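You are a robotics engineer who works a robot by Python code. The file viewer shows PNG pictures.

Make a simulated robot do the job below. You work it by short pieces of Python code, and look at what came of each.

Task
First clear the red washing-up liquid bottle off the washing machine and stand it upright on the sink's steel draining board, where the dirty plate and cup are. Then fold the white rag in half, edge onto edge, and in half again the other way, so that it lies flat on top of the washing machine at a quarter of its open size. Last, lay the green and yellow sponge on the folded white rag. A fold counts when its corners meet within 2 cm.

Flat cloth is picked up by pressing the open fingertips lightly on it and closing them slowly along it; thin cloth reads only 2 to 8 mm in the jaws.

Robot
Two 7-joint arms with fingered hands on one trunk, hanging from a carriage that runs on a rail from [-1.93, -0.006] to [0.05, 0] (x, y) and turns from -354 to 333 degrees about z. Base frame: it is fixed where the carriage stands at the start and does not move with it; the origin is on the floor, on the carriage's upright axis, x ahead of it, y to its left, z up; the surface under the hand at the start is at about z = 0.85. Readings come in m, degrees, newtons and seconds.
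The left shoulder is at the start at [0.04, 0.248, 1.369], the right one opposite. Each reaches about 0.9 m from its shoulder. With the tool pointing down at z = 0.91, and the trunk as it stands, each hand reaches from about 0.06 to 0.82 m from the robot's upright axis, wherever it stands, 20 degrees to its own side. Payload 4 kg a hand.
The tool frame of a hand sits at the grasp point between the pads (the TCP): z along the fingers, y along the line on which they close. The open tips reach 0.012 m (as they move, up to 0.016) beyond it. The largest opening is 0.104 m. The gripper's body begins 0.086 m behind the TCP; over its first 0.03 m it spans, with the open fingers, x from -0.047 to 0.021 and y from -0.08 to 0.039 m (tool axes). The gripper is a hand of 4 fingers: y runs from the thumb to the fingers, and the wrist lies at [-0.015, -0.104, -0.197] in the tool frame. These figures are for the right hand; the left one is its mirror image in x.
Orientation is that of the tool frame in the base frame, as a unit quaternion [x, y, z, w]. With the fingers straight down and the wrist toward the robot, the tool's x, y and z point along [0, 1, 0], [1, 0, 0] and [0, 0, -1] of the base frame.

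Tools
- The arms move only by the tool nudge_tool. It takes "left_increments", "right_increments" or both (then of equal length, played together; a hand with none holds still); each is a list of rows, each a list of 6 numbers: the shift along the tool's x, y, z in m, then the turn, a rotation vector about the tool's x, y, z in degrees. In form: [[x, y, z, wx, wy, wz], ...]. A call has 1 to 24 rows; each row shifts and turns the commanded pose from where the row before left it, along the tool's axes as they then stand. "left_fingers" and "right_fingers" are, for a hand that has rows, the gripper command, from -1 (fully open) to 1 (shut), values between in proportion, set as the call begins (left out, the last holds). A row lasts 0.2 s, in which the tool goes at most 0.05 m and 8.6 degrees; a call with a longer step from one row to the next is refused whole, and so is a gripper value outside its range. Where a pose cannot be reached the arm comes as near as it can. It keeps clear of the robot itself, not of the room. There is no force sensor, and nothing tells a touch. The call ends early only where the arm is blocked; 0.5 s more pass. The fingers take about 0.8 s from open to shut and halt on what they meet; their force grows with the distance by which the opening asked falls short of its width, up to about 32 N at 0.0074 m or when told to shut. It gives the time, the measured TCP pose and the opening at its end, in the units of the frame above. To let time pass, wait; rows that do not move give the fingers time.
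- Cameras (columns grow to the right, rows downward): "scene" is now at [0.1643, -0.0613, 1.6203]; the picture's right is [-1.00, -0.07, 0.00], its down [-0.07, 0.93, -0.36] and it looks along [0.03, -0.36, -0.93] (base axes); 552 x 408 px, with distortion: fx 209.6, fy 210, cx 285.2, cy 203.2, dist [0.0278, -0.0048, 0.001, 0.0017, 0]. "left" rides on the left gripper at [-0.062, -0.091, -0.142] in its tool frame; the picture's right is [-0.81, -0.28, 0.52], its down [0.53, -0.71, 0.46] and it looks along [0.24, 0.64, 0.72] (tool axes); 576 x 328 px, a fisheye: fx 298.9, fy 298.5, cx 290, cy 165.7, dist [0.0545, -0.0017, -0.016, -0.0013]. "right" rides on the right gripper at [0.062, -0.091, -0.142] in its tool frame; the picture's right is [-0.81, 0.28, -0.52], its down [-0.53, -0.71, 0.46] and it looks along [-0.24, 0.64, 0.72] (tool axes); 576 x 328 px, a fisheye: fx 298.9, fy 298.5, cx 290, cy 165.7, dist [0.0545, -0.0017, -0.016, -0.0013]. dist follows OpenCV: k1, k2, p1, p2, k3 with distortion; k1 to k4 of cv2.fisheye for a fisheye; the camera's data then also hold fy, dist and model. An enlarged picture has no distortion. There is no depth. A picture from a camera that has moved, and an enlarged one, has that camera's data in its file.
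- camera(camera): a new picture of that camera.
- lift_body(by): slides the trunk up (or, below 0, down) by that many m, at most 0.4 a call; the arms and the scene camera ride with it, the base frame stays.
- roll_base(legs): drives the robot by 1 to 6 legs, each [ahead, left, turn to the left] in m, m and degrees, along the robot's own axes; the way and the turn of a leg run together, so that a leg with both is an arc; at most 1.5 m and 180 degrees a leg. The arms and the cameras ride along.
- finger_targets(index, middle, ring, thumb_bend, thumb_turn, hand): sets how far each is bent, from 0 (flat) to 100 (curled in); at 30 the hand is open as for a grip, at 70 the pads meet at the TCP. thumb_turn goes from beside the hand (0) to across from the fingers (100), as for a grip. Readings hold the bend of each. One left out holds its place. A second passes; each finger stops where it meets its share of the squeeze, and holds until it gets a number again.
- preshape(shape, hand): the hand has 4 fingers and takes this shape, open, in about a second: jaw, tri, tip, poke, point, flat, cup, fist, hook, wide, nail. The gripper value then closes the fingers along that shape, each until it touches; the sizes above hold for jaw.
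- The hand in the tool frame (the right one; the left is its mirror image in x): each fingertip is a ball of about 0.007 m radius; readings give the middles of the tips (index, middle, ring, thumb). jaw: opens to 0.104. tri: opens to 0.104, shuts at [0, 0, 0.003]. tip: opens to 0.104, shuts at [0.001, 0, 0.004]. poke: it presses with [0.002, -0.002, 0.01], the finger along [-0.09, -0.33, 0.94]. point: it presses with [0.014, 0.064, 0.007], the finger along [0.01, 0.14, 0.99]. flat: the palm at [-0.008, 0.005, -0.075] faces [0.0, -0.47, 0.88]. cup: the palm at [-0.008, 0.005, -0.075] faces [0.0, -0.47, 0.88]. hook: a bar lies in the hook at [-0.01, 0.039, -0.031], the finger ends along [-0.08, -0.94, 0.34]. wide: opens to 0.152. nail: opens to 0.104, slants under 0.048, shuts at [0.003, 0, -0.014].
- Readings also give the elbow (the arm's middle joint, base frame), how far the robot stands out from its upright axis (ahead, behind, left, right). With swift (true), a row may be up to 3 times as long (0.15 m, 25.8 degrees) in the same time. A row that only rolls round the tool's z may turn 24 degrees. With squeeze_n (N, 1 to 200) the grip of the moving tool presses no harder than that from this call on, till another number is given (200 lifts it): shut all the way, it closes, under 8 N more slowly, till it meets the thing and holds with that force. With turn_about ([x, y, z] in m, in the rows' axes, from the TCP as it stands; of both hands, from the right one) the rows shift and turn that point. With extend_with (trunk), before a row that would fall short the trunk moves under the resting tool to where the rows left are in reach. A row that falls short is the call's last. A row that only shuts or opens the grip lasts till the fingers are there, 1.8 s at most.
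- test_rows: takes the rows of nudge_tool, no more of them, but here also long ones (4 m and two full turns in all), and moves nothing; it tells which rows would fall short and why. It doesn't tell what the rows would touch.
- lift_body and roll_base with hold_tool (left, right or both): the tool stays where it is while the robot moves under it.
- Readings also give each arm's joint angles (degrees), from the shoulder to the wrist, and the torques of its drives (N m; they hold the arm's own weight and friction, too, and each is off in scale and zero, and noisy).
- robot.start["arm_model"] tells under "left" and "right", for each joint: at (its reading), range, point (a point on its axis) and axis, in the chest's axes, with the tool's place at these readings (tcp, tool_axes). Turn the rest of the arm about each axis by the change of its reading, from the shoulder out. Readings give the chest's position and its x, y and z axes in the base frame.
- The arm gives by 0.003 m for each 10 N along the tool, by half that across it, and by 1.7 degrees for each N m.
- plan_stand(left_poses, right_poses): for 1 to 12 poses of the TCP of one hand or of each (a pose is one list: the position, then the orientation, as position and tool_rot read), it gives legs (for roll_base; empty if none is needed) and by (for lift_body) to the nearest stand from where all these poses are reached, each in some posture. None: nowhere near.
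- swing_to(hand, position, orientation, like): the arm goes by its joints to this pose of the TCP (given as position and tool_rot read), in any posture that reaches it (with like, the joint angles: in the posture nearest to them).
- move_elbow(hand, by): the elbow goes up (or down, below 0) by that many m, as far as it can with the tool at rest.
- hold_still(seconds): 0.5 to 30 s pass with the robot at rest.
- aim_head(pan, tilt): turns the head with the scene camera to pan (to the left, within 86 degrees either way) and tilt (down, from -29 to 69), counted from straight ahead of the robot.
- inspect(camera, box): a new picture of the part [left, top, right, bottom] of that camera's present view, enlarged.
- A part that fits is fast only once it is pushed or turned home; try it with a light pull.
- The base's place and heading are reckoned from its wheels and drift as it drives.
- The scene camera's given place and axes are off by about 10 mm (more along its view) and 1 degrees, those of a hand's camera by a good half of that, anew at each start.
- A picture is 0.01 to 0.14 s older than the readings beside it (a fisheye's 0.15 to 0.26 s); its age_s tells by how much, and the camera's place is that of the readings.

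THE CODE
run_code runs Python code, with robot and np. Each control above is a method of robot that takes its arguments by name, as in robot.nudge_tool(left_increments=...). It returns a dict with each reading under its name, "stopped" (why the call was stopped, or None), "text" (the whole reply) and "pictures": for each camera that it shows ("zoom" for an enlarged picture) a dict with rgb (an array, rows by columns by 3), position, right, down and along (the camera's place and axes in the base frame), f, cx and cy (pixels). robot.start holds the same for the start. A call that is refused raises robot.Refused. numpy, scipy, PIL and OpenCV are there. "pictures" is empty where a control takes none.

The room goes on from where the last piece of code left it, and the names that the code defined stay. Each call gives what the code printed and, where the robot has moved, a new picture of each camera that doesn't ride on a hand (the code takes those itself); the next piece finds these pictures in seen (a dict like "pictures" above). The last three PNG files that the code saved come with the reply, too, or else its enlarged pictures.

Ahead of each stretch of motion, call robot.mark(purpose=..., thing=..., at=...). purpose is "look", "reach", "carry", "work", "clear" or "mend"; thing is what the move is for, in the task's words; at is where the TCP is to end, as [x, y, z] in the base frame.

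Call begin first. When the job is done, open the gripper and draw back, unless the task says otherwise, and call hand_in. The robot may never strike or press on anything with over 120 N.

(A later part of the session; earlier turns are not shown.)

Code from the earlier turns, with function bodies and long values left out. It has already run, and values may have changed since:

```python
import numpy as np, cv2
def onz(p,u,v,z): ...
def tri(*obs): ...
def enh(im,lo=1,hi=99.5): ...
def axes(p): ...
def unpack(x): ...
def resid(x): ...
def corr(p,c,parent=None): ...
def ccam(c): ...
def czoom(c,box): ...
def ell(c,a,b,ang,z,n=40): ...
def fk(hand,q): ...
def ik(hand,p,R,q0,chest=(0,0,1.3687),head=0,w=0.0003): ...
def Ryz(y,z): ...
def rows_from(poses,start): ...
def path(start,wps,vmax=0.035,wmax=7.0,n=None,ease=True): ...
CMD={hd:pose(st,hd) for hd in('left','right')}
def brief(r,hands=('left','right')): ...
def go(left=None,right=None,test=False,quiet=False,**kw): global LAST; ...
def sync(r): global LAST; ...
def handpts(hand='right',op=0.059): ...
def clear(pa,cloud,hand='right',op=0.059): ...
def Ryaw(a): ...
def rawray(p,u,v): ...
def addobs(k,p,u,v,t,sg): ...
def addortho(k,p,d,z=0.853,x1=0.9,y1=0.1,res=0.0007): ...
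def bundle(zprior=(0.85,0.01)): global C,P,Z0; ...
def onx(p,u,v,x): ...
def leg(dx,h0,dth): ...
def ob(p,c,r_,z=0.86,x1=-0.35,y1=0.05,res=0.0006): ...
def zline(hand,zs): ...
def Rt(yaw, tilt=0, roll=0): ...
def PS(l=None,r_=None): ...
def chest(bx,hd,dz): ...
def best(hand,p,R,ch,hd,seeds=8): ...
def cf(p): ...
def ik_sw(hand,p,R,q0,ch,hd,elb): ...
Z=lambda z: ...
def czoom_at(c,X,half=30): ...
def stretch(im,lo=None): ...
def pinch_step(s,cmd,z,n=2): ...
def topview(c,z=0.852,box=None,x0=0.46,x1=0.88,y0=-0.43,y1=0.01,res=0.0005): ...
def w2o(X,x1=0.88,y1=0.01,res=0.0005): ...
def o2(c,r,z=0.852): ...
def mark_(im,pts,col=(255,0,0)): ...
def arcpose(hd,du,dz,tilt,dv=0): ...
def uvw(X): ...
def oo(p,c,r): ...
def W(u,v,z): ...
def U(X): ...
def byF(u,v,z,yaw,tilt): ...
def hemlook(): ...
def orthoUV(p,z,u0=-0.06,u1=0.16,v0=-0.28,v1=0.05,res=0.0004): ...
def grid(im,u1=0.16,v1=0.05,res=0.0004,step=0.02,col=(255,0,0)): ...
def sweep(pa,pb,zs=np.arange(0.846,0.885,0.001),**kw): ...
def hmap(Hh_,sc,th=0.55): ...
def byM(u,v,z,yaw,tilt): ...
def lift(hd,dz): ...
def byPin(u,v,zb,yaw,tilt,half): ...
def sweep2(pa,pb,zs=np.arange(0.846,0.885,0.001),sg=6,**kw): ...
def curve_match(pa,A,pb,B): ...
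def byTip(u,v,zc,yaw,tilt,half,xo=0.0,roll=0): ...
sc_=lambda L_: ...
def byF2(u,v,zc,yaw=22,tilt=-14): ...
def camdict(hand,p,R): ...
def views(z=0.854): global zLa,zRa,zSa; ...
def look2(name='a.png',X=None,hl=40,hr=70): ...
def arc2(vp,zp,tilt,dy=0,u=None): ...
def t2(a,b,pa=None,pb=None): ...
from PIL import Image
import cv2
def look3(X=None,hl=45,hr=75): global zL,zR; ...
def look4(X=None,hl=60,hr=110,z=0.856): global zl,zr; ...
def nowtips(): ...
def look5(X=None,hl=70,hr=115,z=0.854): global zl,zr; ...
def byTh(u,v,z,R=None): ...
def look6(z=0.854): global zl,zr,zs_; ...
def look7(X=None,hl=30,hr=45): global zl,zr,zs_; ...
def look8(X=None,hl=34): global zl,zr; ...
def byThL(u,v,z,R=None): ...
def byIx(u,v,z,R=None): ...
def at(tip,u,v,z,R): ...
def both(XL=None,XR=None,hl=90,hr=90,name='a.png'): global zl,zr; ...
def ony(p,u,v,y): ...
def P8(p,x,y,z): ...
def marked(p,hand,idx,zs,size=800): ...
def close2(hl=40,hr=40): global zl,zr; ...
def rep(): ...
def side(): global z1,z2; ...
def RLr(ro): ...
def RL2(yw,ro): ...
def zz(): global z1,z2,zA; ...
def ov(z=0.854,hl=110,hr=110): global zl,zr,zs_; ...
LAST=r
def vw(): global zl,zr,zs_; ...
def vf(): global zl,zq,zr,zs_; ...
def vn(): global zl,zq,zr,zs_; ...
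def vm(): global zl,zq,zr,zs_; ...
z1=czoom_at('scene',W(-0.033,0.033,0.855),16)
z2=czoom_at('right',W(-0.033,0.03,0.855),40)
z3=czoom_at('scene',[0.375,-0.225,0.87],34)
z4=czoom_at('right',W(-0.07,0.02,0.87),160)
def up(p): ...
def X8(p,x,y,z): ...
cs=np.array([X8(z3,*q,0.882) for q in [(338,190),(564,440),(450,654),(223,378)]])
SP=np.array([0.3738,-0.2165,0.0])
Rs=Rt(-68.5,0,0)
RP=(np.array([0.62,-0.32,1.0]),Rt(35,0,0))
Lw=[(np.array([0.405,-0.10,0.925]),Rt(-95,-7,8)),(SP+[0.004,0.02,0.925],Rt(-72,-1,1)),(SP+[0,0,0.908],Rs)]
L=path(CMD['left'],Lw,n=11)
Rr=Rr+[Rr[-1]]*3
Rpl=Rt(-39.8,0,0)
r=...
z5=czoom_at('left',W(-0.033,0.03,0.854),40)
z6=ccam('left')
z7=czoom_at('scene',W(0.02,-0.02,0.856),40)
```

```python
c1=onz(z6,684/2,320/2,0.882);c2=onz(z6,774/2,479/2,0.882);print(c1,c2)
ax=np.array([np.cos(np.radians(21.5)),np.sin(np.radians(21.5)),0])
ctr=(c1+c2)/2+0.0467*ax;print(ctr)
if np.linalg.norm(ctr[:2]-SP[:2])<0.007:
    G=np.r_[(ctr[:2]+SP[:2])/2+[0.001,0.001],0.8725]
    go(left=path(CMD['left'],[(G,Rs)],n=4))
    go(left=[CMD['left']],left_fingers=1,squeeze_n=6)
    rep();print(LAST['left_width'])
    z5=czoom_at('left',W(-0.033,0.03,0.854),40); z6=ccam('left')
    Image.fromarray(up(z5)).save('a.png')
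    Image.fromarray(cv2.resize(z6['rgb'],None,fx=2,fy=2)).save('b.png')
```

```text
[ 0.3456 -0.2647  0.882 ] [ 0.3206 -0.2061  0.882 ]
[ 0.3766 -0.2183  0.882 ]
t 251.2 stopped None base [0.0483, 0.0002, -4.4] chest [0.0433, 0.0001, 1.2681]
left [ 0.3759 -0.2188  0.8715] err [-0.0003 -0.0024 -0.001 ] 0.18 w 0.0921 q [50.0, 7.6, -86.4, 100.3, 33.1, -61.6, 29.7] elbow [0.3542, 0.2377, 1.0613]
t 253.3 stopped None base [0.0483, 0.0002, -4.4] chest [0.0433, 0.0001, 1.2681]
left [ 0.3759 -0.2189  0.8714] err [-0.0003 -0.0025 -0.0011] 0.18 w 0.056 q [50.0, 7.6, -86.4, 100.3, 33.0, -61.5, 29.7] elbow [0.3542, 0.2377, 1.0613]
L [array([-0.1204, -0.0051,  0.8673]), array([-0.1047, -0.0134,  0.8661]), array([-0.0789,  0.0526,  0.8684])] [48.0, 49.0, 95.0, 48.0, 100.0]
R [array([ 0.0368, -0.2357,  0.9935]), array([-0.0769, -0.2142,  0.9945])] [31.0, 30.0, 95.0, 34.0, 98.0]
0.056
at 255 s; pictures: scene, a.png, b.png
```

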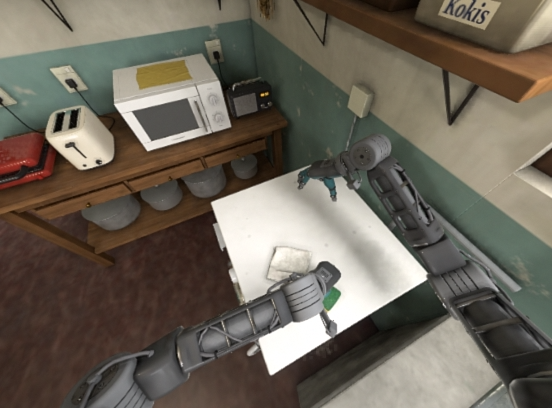

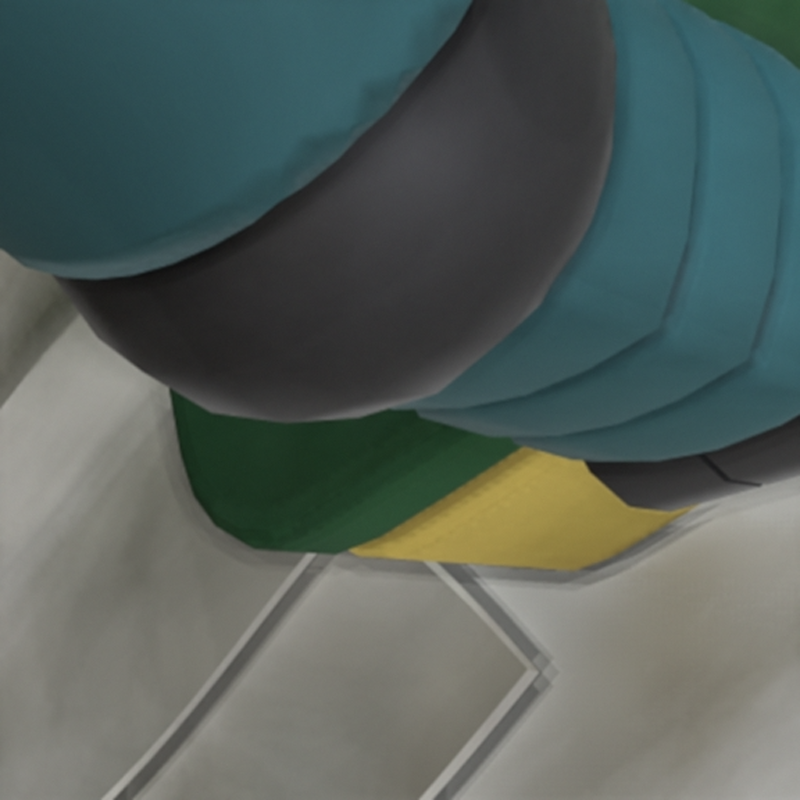

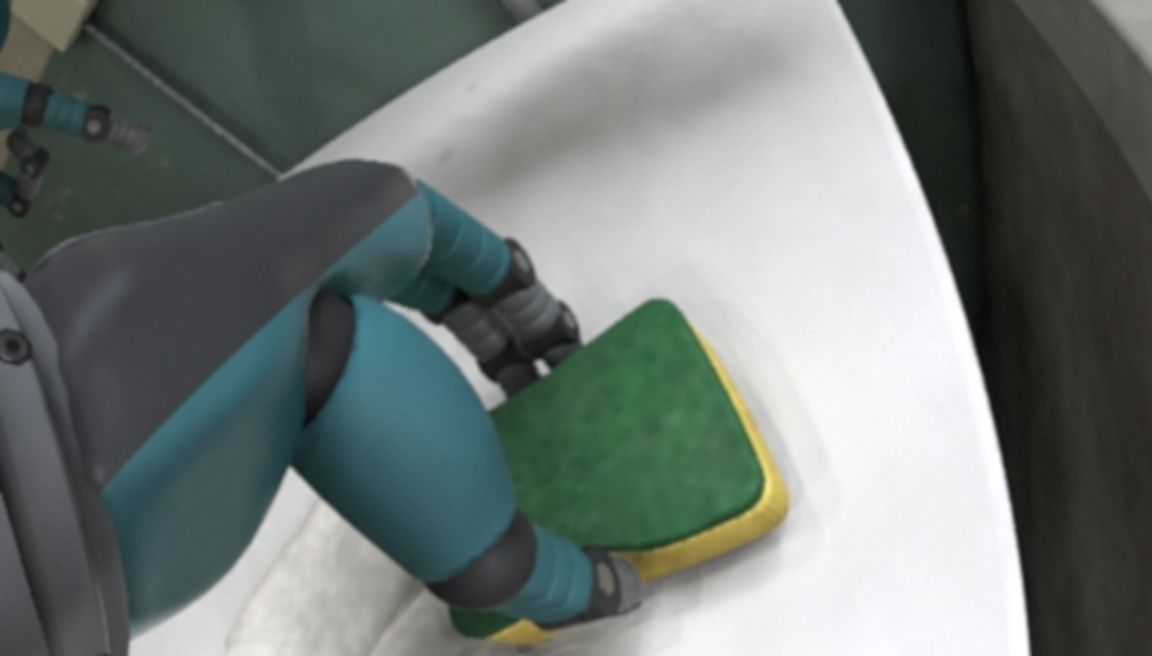

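```python
print('A-L2 edge',P8(z2,799,592,0.852),P8(z2,660,512,0.852),P8(z2,450,392,0.852))
PL=W(0.023,-0.027,0.0)
robot.mark(purpose="carry",thing="green and yellow sponge",at=[PL[0],PL[1],0.88])
G=CMD['left'][0]
L=path(CMD['left'],[(G+[0,0,0.02],Rs),(G+[0.012,0.006,0.048],Rt(-65)),(PL+[-0.02,-0.01,0.925],Rt(-44)),(PL+[0,0,0.905],Rpl)],vmax=0.03,n=12)
go(left=L)
rep();print(LAST['left_width'])
z6=ccam('left');z7=czoom_at('scene',W(0.02,-0.02,0.856),40)
z5=czoom_at('left',W(0.02,-0.02,0.865),140)
Image.fromarray(np.hstack([up(z5),up(z7)])).save('a.png')
Image.fromarray(cv2.resize(z6['rgb'],None,fx=2,fy=2)).save('b.png')
```

```text
A-L2 edge [-0.0346  0.0032  0.852 ] [-0.0339  0.0142  0.852 ] [-0.0329  0.0301  0.852 ]
t 258.8 stopped None base [0.0483, 0.0003, -4.4] chest [0.0433, 0.0001, 1.2685]
left [ 0.4888 -0.1593  0.905 ] err [-0.0004 -0.001   0.    ] 0.26 w 0.0167 q [50.8, 12.5, -77.1, 99.9, 26.0, -72.0, 46.9] elbow [0.36, 0.265, 1.0711]
L [array([ 0.0124, -0.0298,  0.9009]), array([ 0.0308, -0.0311,  0.9   ]), array([0.023 , 0.0113, 0.9015])] [70.0, 70.0, 100.0, 55.0, 100.0]
R [array([ 0.0368, -0.2358,  0.9935]), array([-0.0769, -0.2143,  0.9945])] [31.0, 30.0, 95.0, 34.0, 98.0]
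0.0167
at 262 s; pictures: scene, a.png, b.png
```

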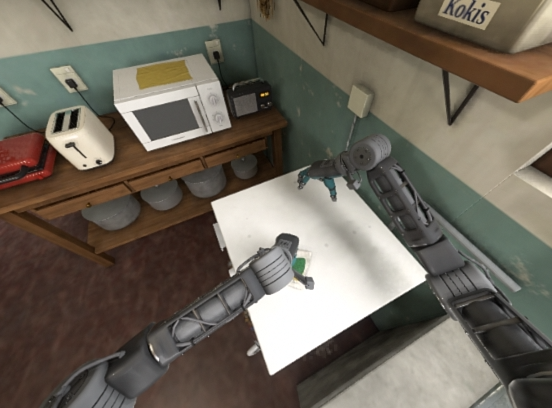

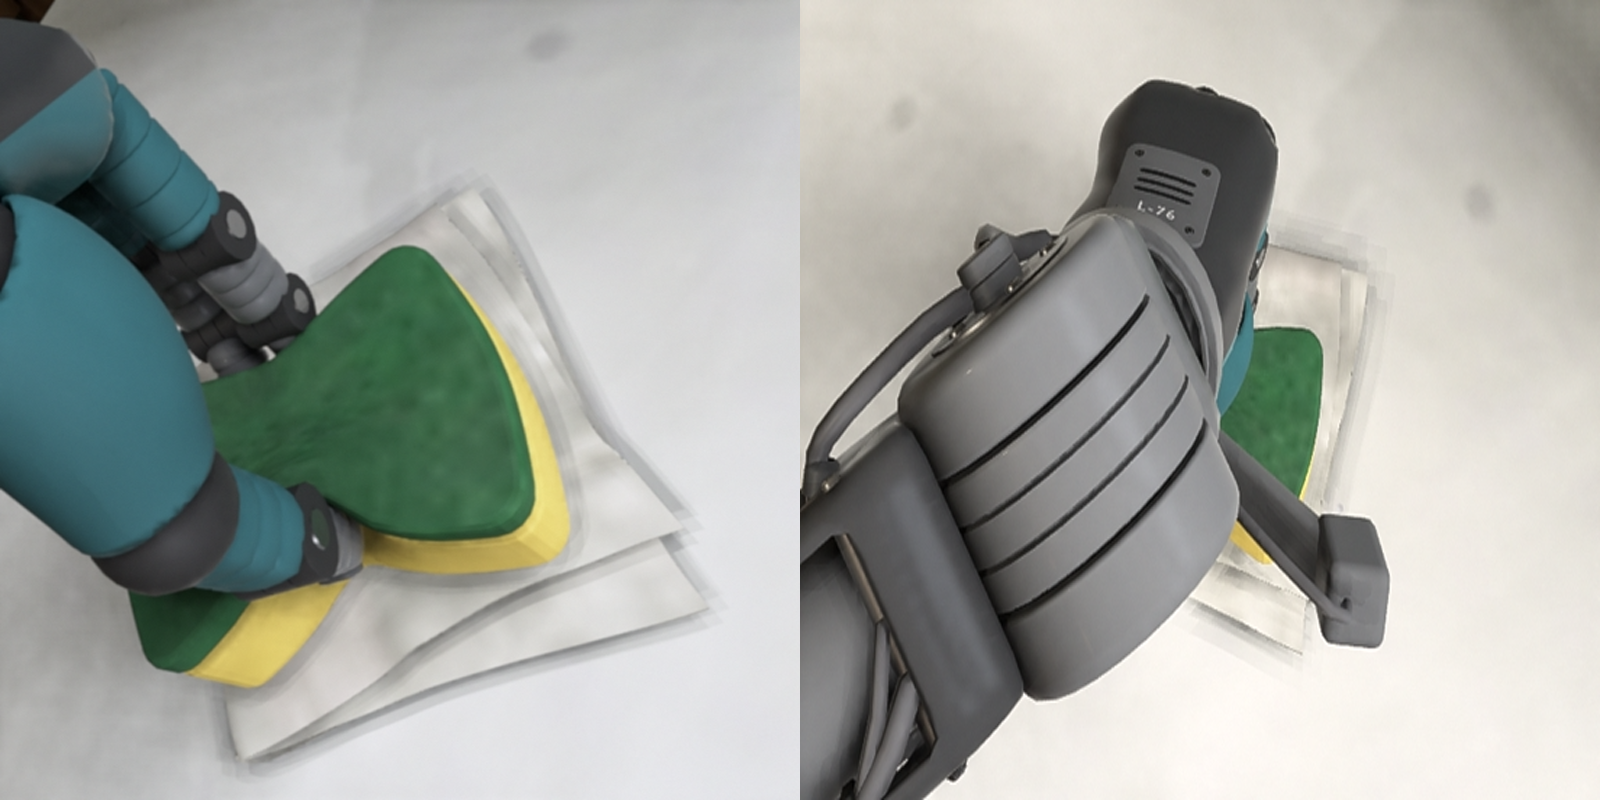

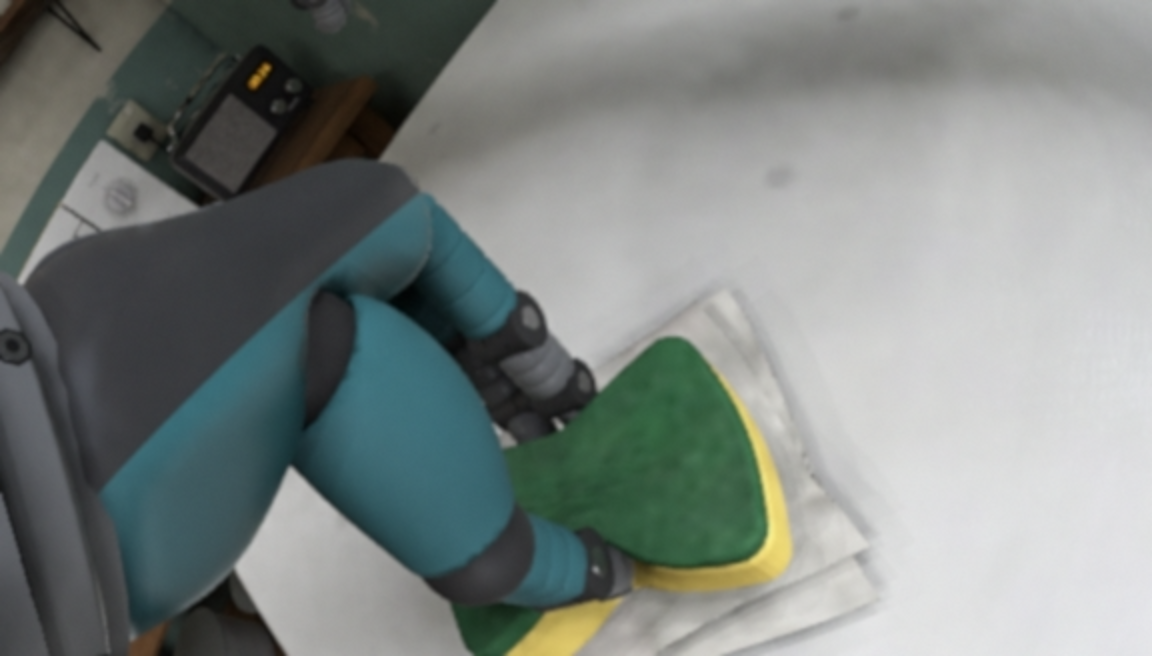

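```python
L=path(CMD['left'],[(W(0.023,-0.027,0.894),Rpl)],n=5)
go(left=L,left_fingers=0.08)
rep();print(LAST['left_width'])
z6=ccam('left');z7=czoom_at('scene',W(0.02,-0.02,0.856),40)
z5=czoom_at('left',W(0.02,-0.02,0.865),140)
Image.fromarray(np.hstack([up(z5),up(z7)])).save('a.png')
```

```text
t 265.0 stopped None base [0.0483, 0.0002, -4.4] chest [0.0438, 0.0005, 1.2685]
left [ 0.4896 -0.1595  0.8927] err [ 0.0004 -0.0012 -0.0013] 0.26 w 0.0501 q [50.7, 12.6, -78.2, 98.8, 25.6, -70.4, 47.5] elbow [0.3587, 0.2658, 1.0702]
L [array([ 0.0133, -0.062 ,  0.8893]), array([ 0.0315, -0.0629,  0.8887]), array([ 0.022 , -0.0006,  0.8895])] [49.0, 48.0, 97.0, 53.0, 100.0]
R [array([ 0.0368, -0.2357,  0.9935]), array([-0.0769, -0.2142,  0.9945])] [31.0, 30.0, 95.0, 34.0, 98.0]
0.0501
at 268 s; pictures: scene, a.png
```

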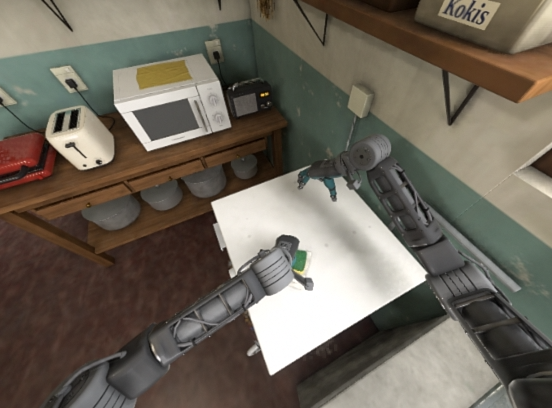

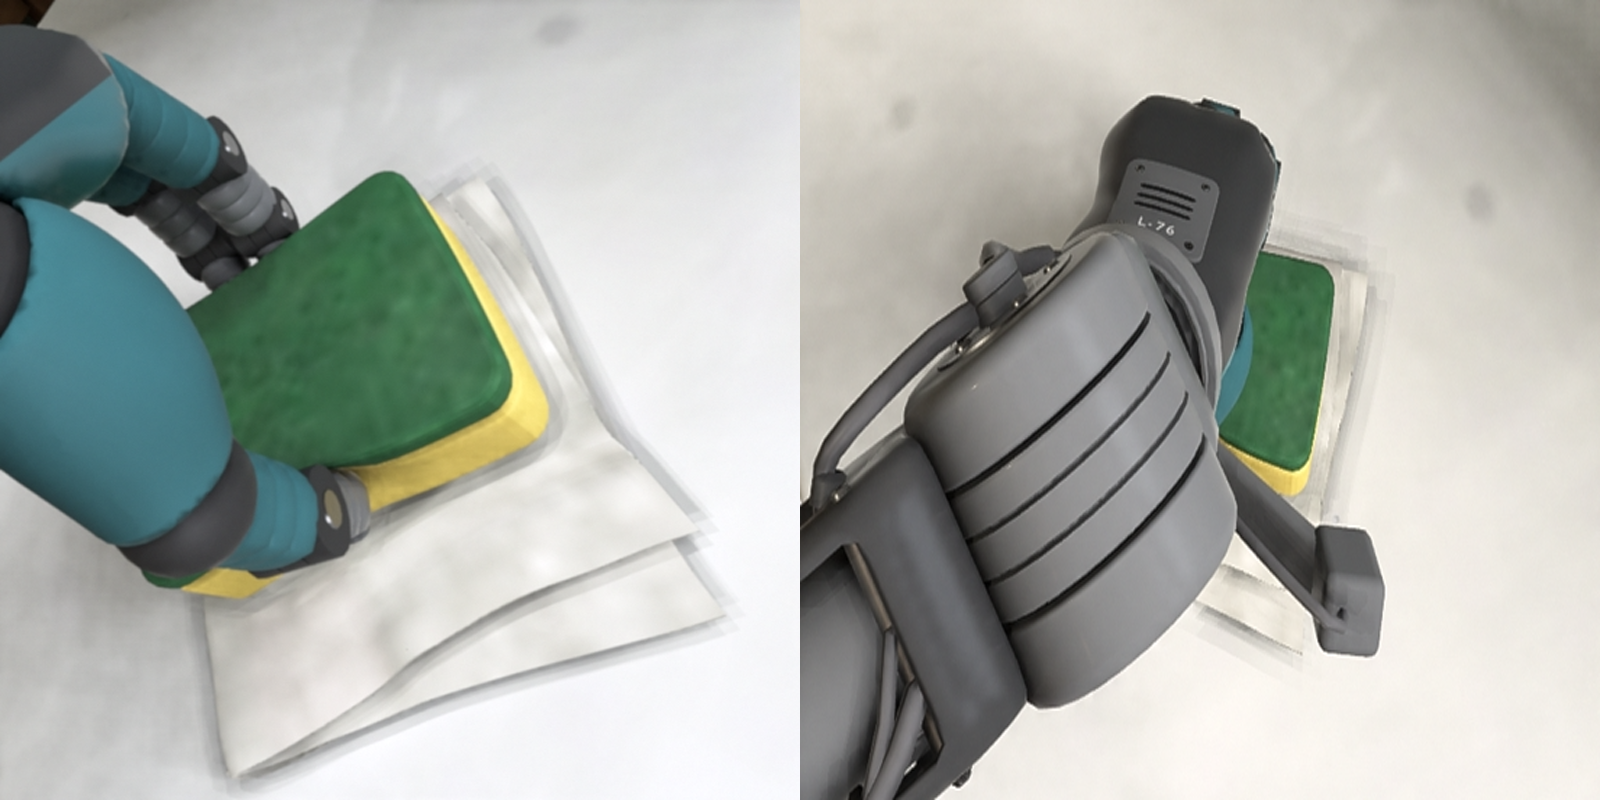

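```python
print('F1',P8(z5,726,617,0.852),'F2',P8(z5,701,530,0.855),'tube',P8(z5,232,773,0.862))
print('sponge near corners',P8(z5,390,163,0.9033),P8(z5,520,400,0.9033))
L=path(CMD['left'],[(W(0.0235,-0.0245,0.887),Rpl),(W(0.0235,-0.0245,0.8805),Rpl)],n=5)
go(left=L)
z5=czoom_at('left',W(0.02,-0.02,0.865),140)
print(LAST['left_width'])
Image.fromarray(up(z5)).save('a.png')
```

```text
F1 [-0.0303  0.0433  0.852 ] F2 [-0.0354  0.0283  0.855 ] tube [0.085  0.0344 0.862 ]
sponge near corners [-0.0212 -0.0624  0.9033] [-0.0216  0.006   0.9033]
t 271.1 stopped None base [0.0483, 0.0002, -4.4] chest [0.0438, 0.0006, 1.2685]
left [ 0.4883 -0.1589  0.8794] err [ 0.0007 -0.0026 -0.0011] 0.26 w 0.047 q [49.5, 12.8, -78.9, 98.0, 24.3, -69.0, 47.6] elbow [0.3551, 0.2689, 1.0647]
0.047
at 272 s; pictures: scene, a.png
```

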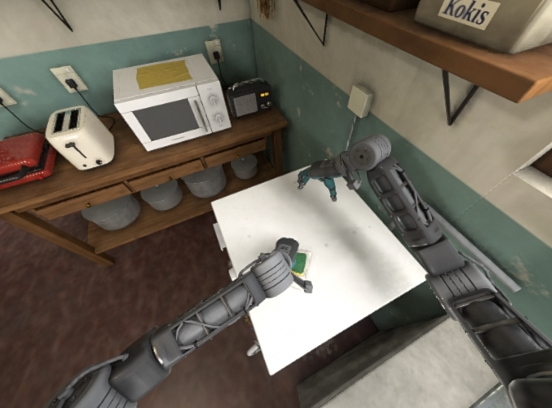

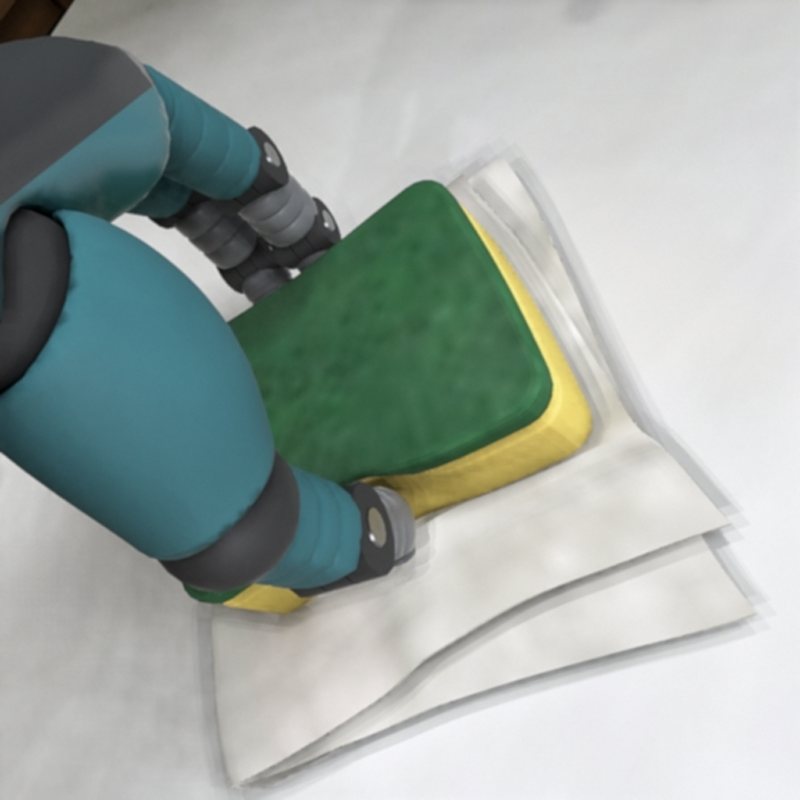

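```python
LP=(np.array([0.33,-0.10,0.98]),Rt(-25,15,0))
robot.mark(purpose="clear",thing="green and yellow sponge",at=list(LP[0]))
go(left=[CMD['left']],left_fingers=-0.6,squeeze_n=200)
z5=czoom_at('left',W(0.02,-0.02,0.865),140)
G=CMD['left'][0]
L=path(CMD['left'],[(G+[0,0,0.03],Rpl),(G+[-0.02,0.008,0.065],Rt(-38,2,0)),LP],n=11)
r=go(left=L,test=True)
print(LAST['left_width']);rep()
Image.fromarray(up(z5)).save('a.png')
```

```text
t 273.9 stopped None base [0.0483, 0.0002, -4.4] chest [0.0438, 0.0005, 1.2685]
left [ 0.4882 -0.159   0.8796] err [ 0.0006 -0.0027 -0.0009] 0.26 w 0.0847 q [49.5, 12.8, -78.9, 98.0, 24.3, -69.0, 47.6] elbow [0.3551, 0.2689, 1.0647]
every row is in reach
left fingertips at the last pose, as now bent (base frame): [[0.37, -0.13, 0.988], [0.378, -0.113, 0.988], [0.322, -0.069, 1.03], [0.288, -0.081, 0.964]]
0.0847
L [array([ 0.0128, -0.0761,  0.8763]), array([ 0.0308, -0.0758,  0.8757]), array([0.0224, 0.0219, 0.8761])] [38.0, 38.0, 95.0, 38.0, 98.0]
R [array([ 0.0368, -0.2357,  0.9935]), array([-0.0769, -0.2142,  0.9945])] [31.0, 30.0, 95.0, 34.0, 98.0]
at 276 s; pictures: scene, a.png
```

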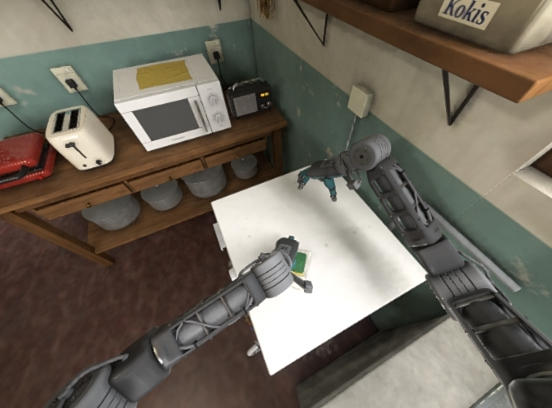

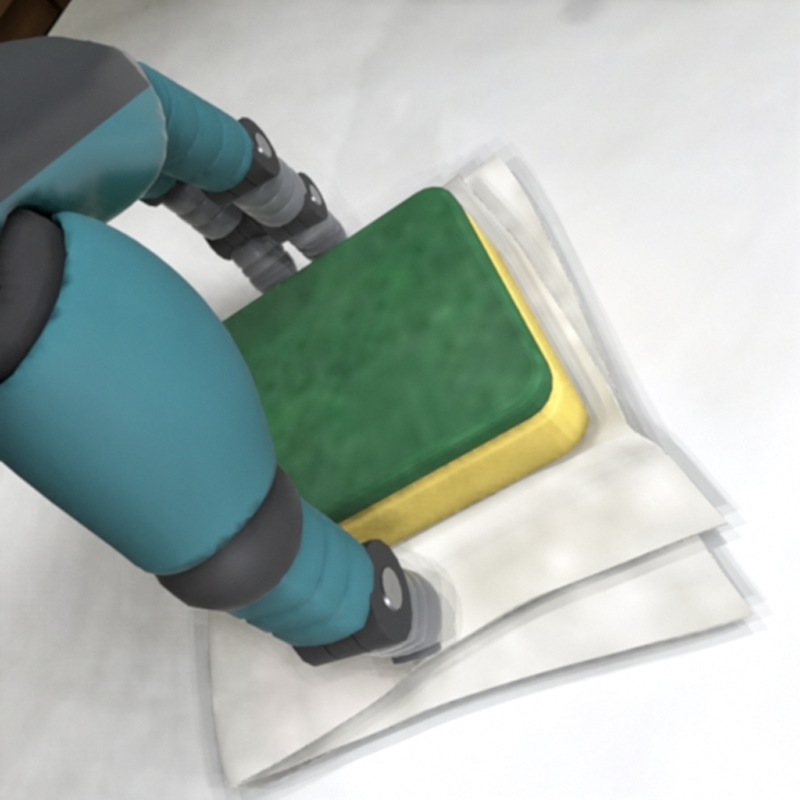

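```python
LP=(np.array([0.37,0.03,1.0]),Rt(-35,8,0))
robot.mark(purpose="clear",thing="green and yellow sponge",at=list(LP[0]))
L=path(CMD['left'],[(G+[0,0,0.03],Rpl),(G+[-0.015,0.022,0.065],Rt(-39,1,0)),LP],n=11)
go(left=L,left_fingers=-1)
z7=czoom_at('scene',W(0.022,-0.02,0.856),34)
z1=czoom_at('scene',W(-0.033,0.033,0.855),14)
z5=czoom_at('left',W(0.02,-0.02,0.862),70)
z8=czoom_at('left',W(-0.03,0.033,0.854),30)
Image.fromarray(np.hstack([up(z7),stretch(up(z1))])).save('a.png')
Image.fromarray(np.hstack([up(z5),up(z8)])).save('b.png')
```

```text
t 278.1 stopped None base [0.0483, 0.0002, -4.5] chest [0.0439, 0.0004, 1.2683]
left [ 0.3915 -0.0067  0.998 ] err [ 0.0215 -0.0367 -0.002 ] 1.22 w 0.1027 q [46.2, 41.4, -72.7, 144.0, 21.5, -83.7, 57.8] elbow [0.3139, 0.4232, 1.0939]
at 283 s; pictures: scene, a.png, b.png
```

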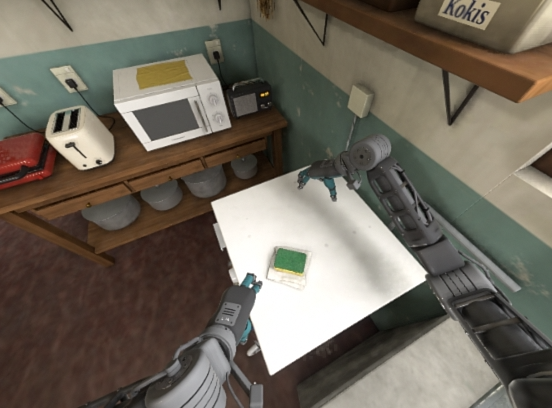

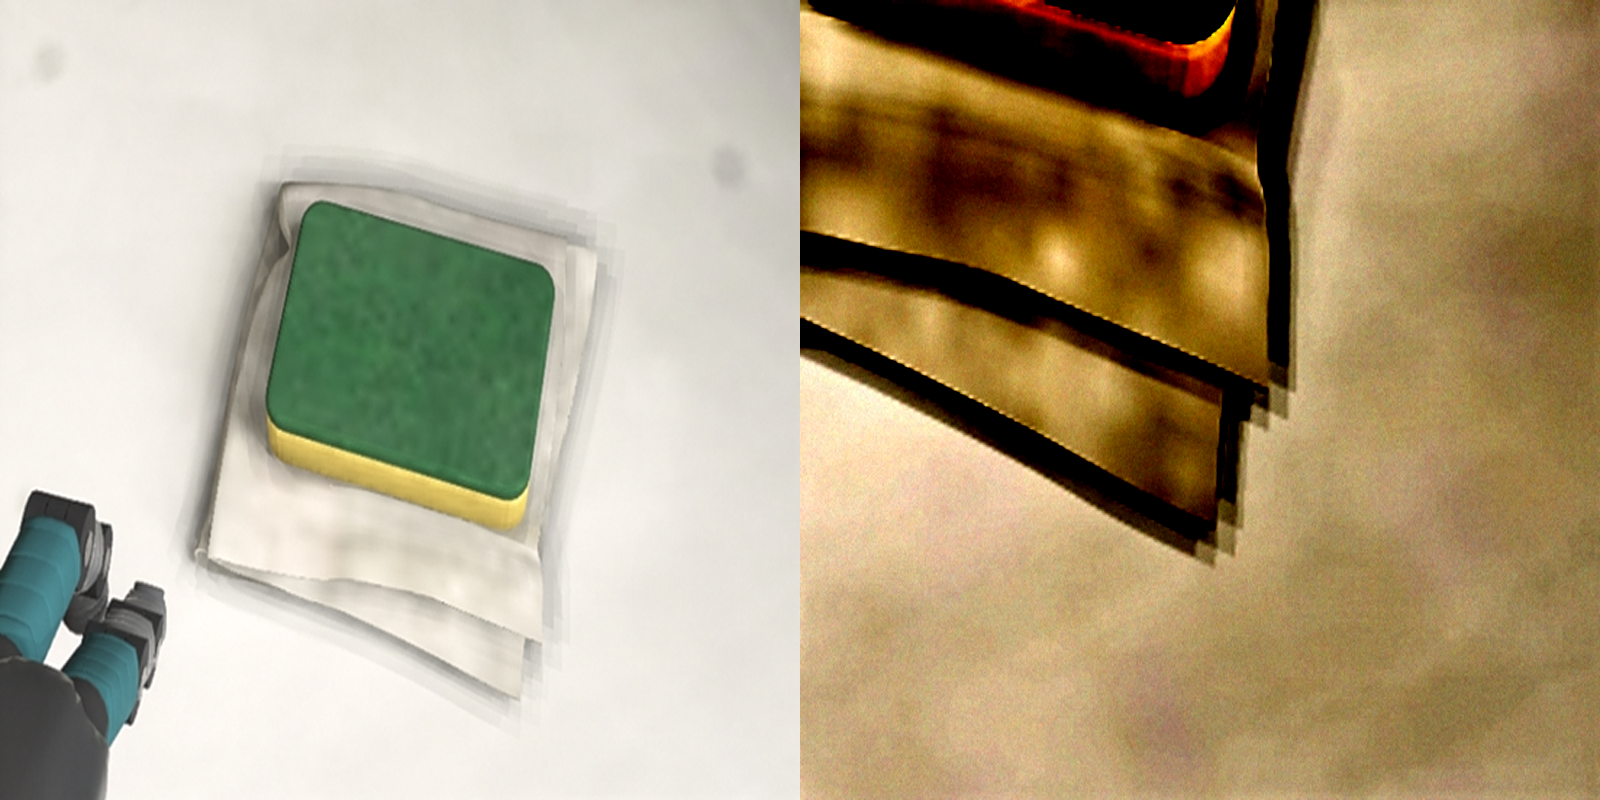

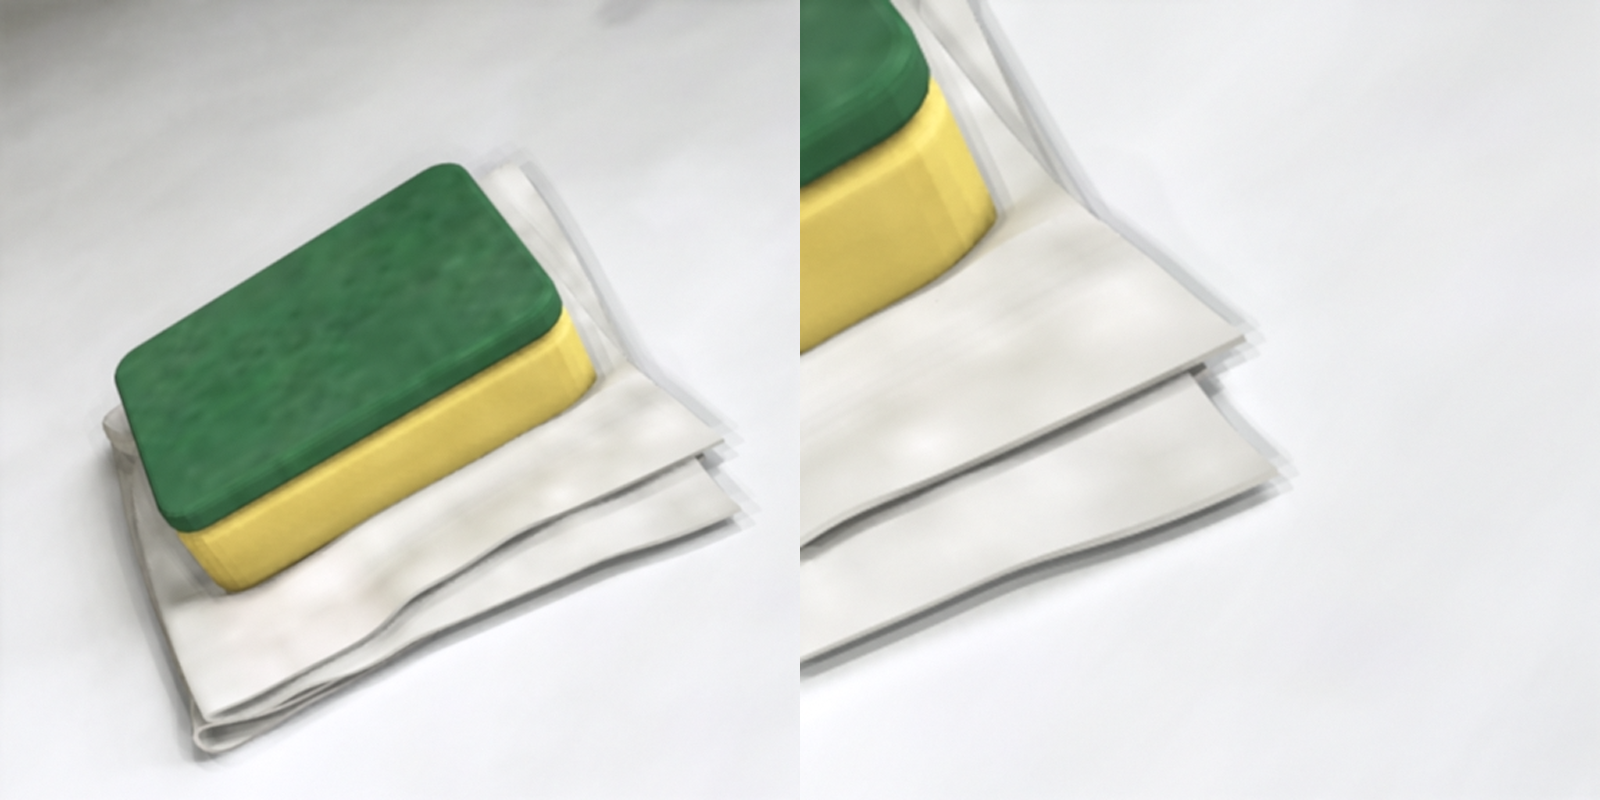

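```python
z9=czoom_at('left',W(-0.032,0.033,0.854),14)
Image.fromarray(up(z9)).save('a.png')
F1=P8(z8,1273-800,468,0.8535);F2=P8(z8,1246-800,335,0.857);A2=P8(z8,1204-800,365,0.853)
print(F1,F2,A2)
for n,a,b in (('F1-F2',F1,F2),('F1-A2',F1,A2),('F2-A2',F2,A2)): print(n,np.linalg.norm(a-b).round(4))
print('scene F1',P8(z1,1217-800,528,0.8535),'F2',P8(z1,1269-800,390,0.857))
print('F1 tri',U(tri((z8,*(np.array([473,468])*z8['rgb'].shape[1]/800)),(z1,*(np.array([417,528])*z1['rgb'].shape[1]/800)))[0]))
cs=[P8(z7,*q,0.858) for q in [(281,183),(598,248),(519,695),(198,553)]]
print(np.round(cs,4))
print([round(float(np.linalg.norm(cs[i]-cs[(i+1)%4])),3) for i in range(4)])
print(robot.start['pictures'].keys() if 'pictures' in robot.start else None)
```

```text
[-0.0335  0.0442  0.8535] [-0.0387  0.0303  0.857 ] [-0.0343  0.028   0.853 ]
F1-F2 0.0152
F1-A2 0.0162
F2-A2 0.0063
scene F1 [-0.0352  0.0431  0.8535] F2 [-0.0398  0.0284  0.857 ]
F1 tri [-0.0338  0.0654  0.8803]
[[ 0.0826 -0.074   0.858 ]
 [-0.0408 -0.083   0.858 ]
 [-0.0343  0.0431  0.858 ]
 [ 0.084   0.0346  0.858 ]]
[0.124, 0.126, 0.119, 0.109]
dict_keys(['scene', 'right', 'left'])
at 286 s; pictures: a.png
```

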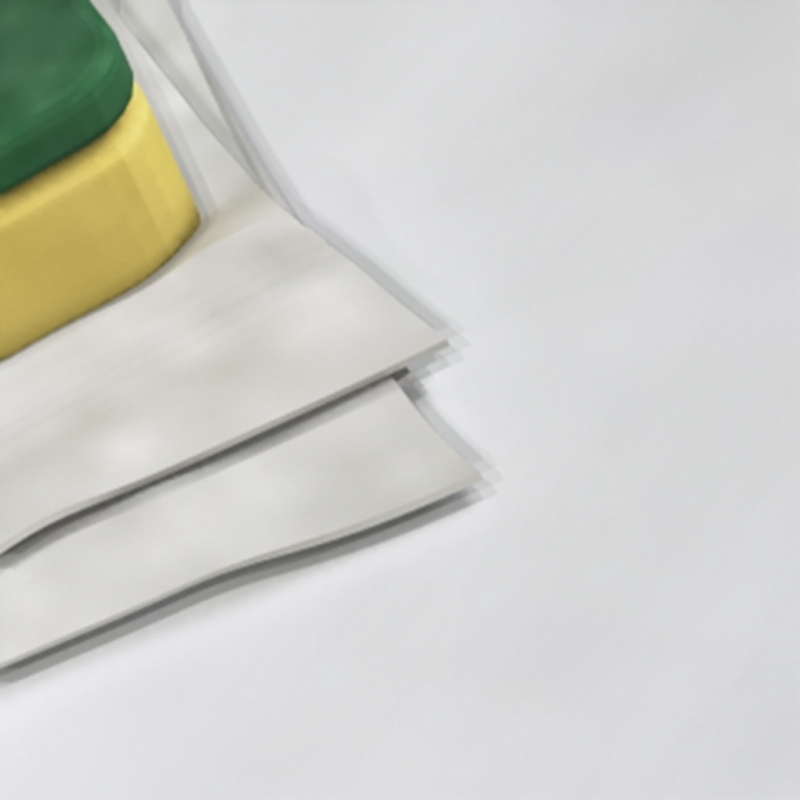

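```python
for k,v in list(globals().items()):
    if k.startswith('_'): continue
    try:
        a=np.array(v,float)
        if a.shape in((2,),(3,)) and a[0]<-0.1: print(k,a.round(3))
    except Exception: pass
s=ccam('scene');Image.fromarray(cv2.resize(s['rgb'],None,fx=2,fy=2)).save('a.png')
print(s['position'])
```

```text
e2 [-0.263  0.965  0.   ]
pc [-0.585 -0.226]
t_ [-0.45  -0.229  1.016]
ch [-1.114 -0.003  1.369]
chs [-0.15   0.001  1.369]
E2 [-0.768  0.64   0.   ]
E2_old [-0.562  0.827  0.   ]
[ 0.2803 -0.0467  1.5344]
at 288 s; pictures: a.png
```

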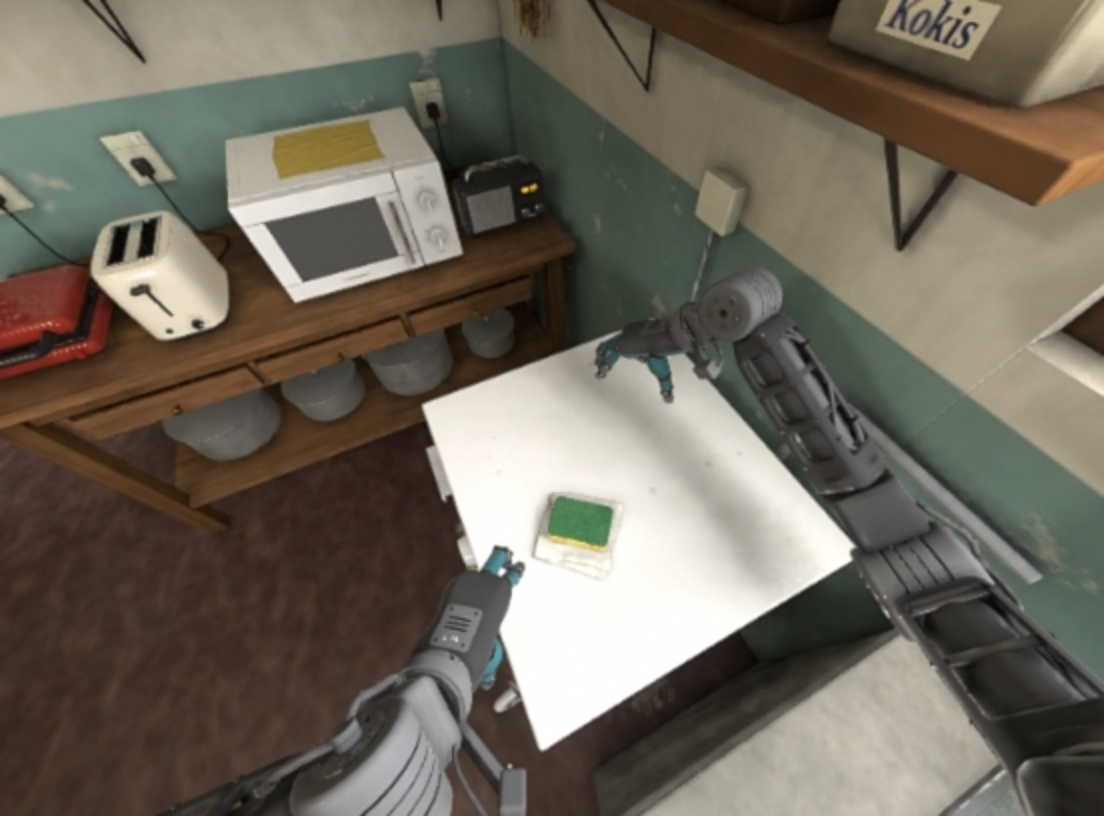

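Request:
hand_in()

```text
Handed in.
```

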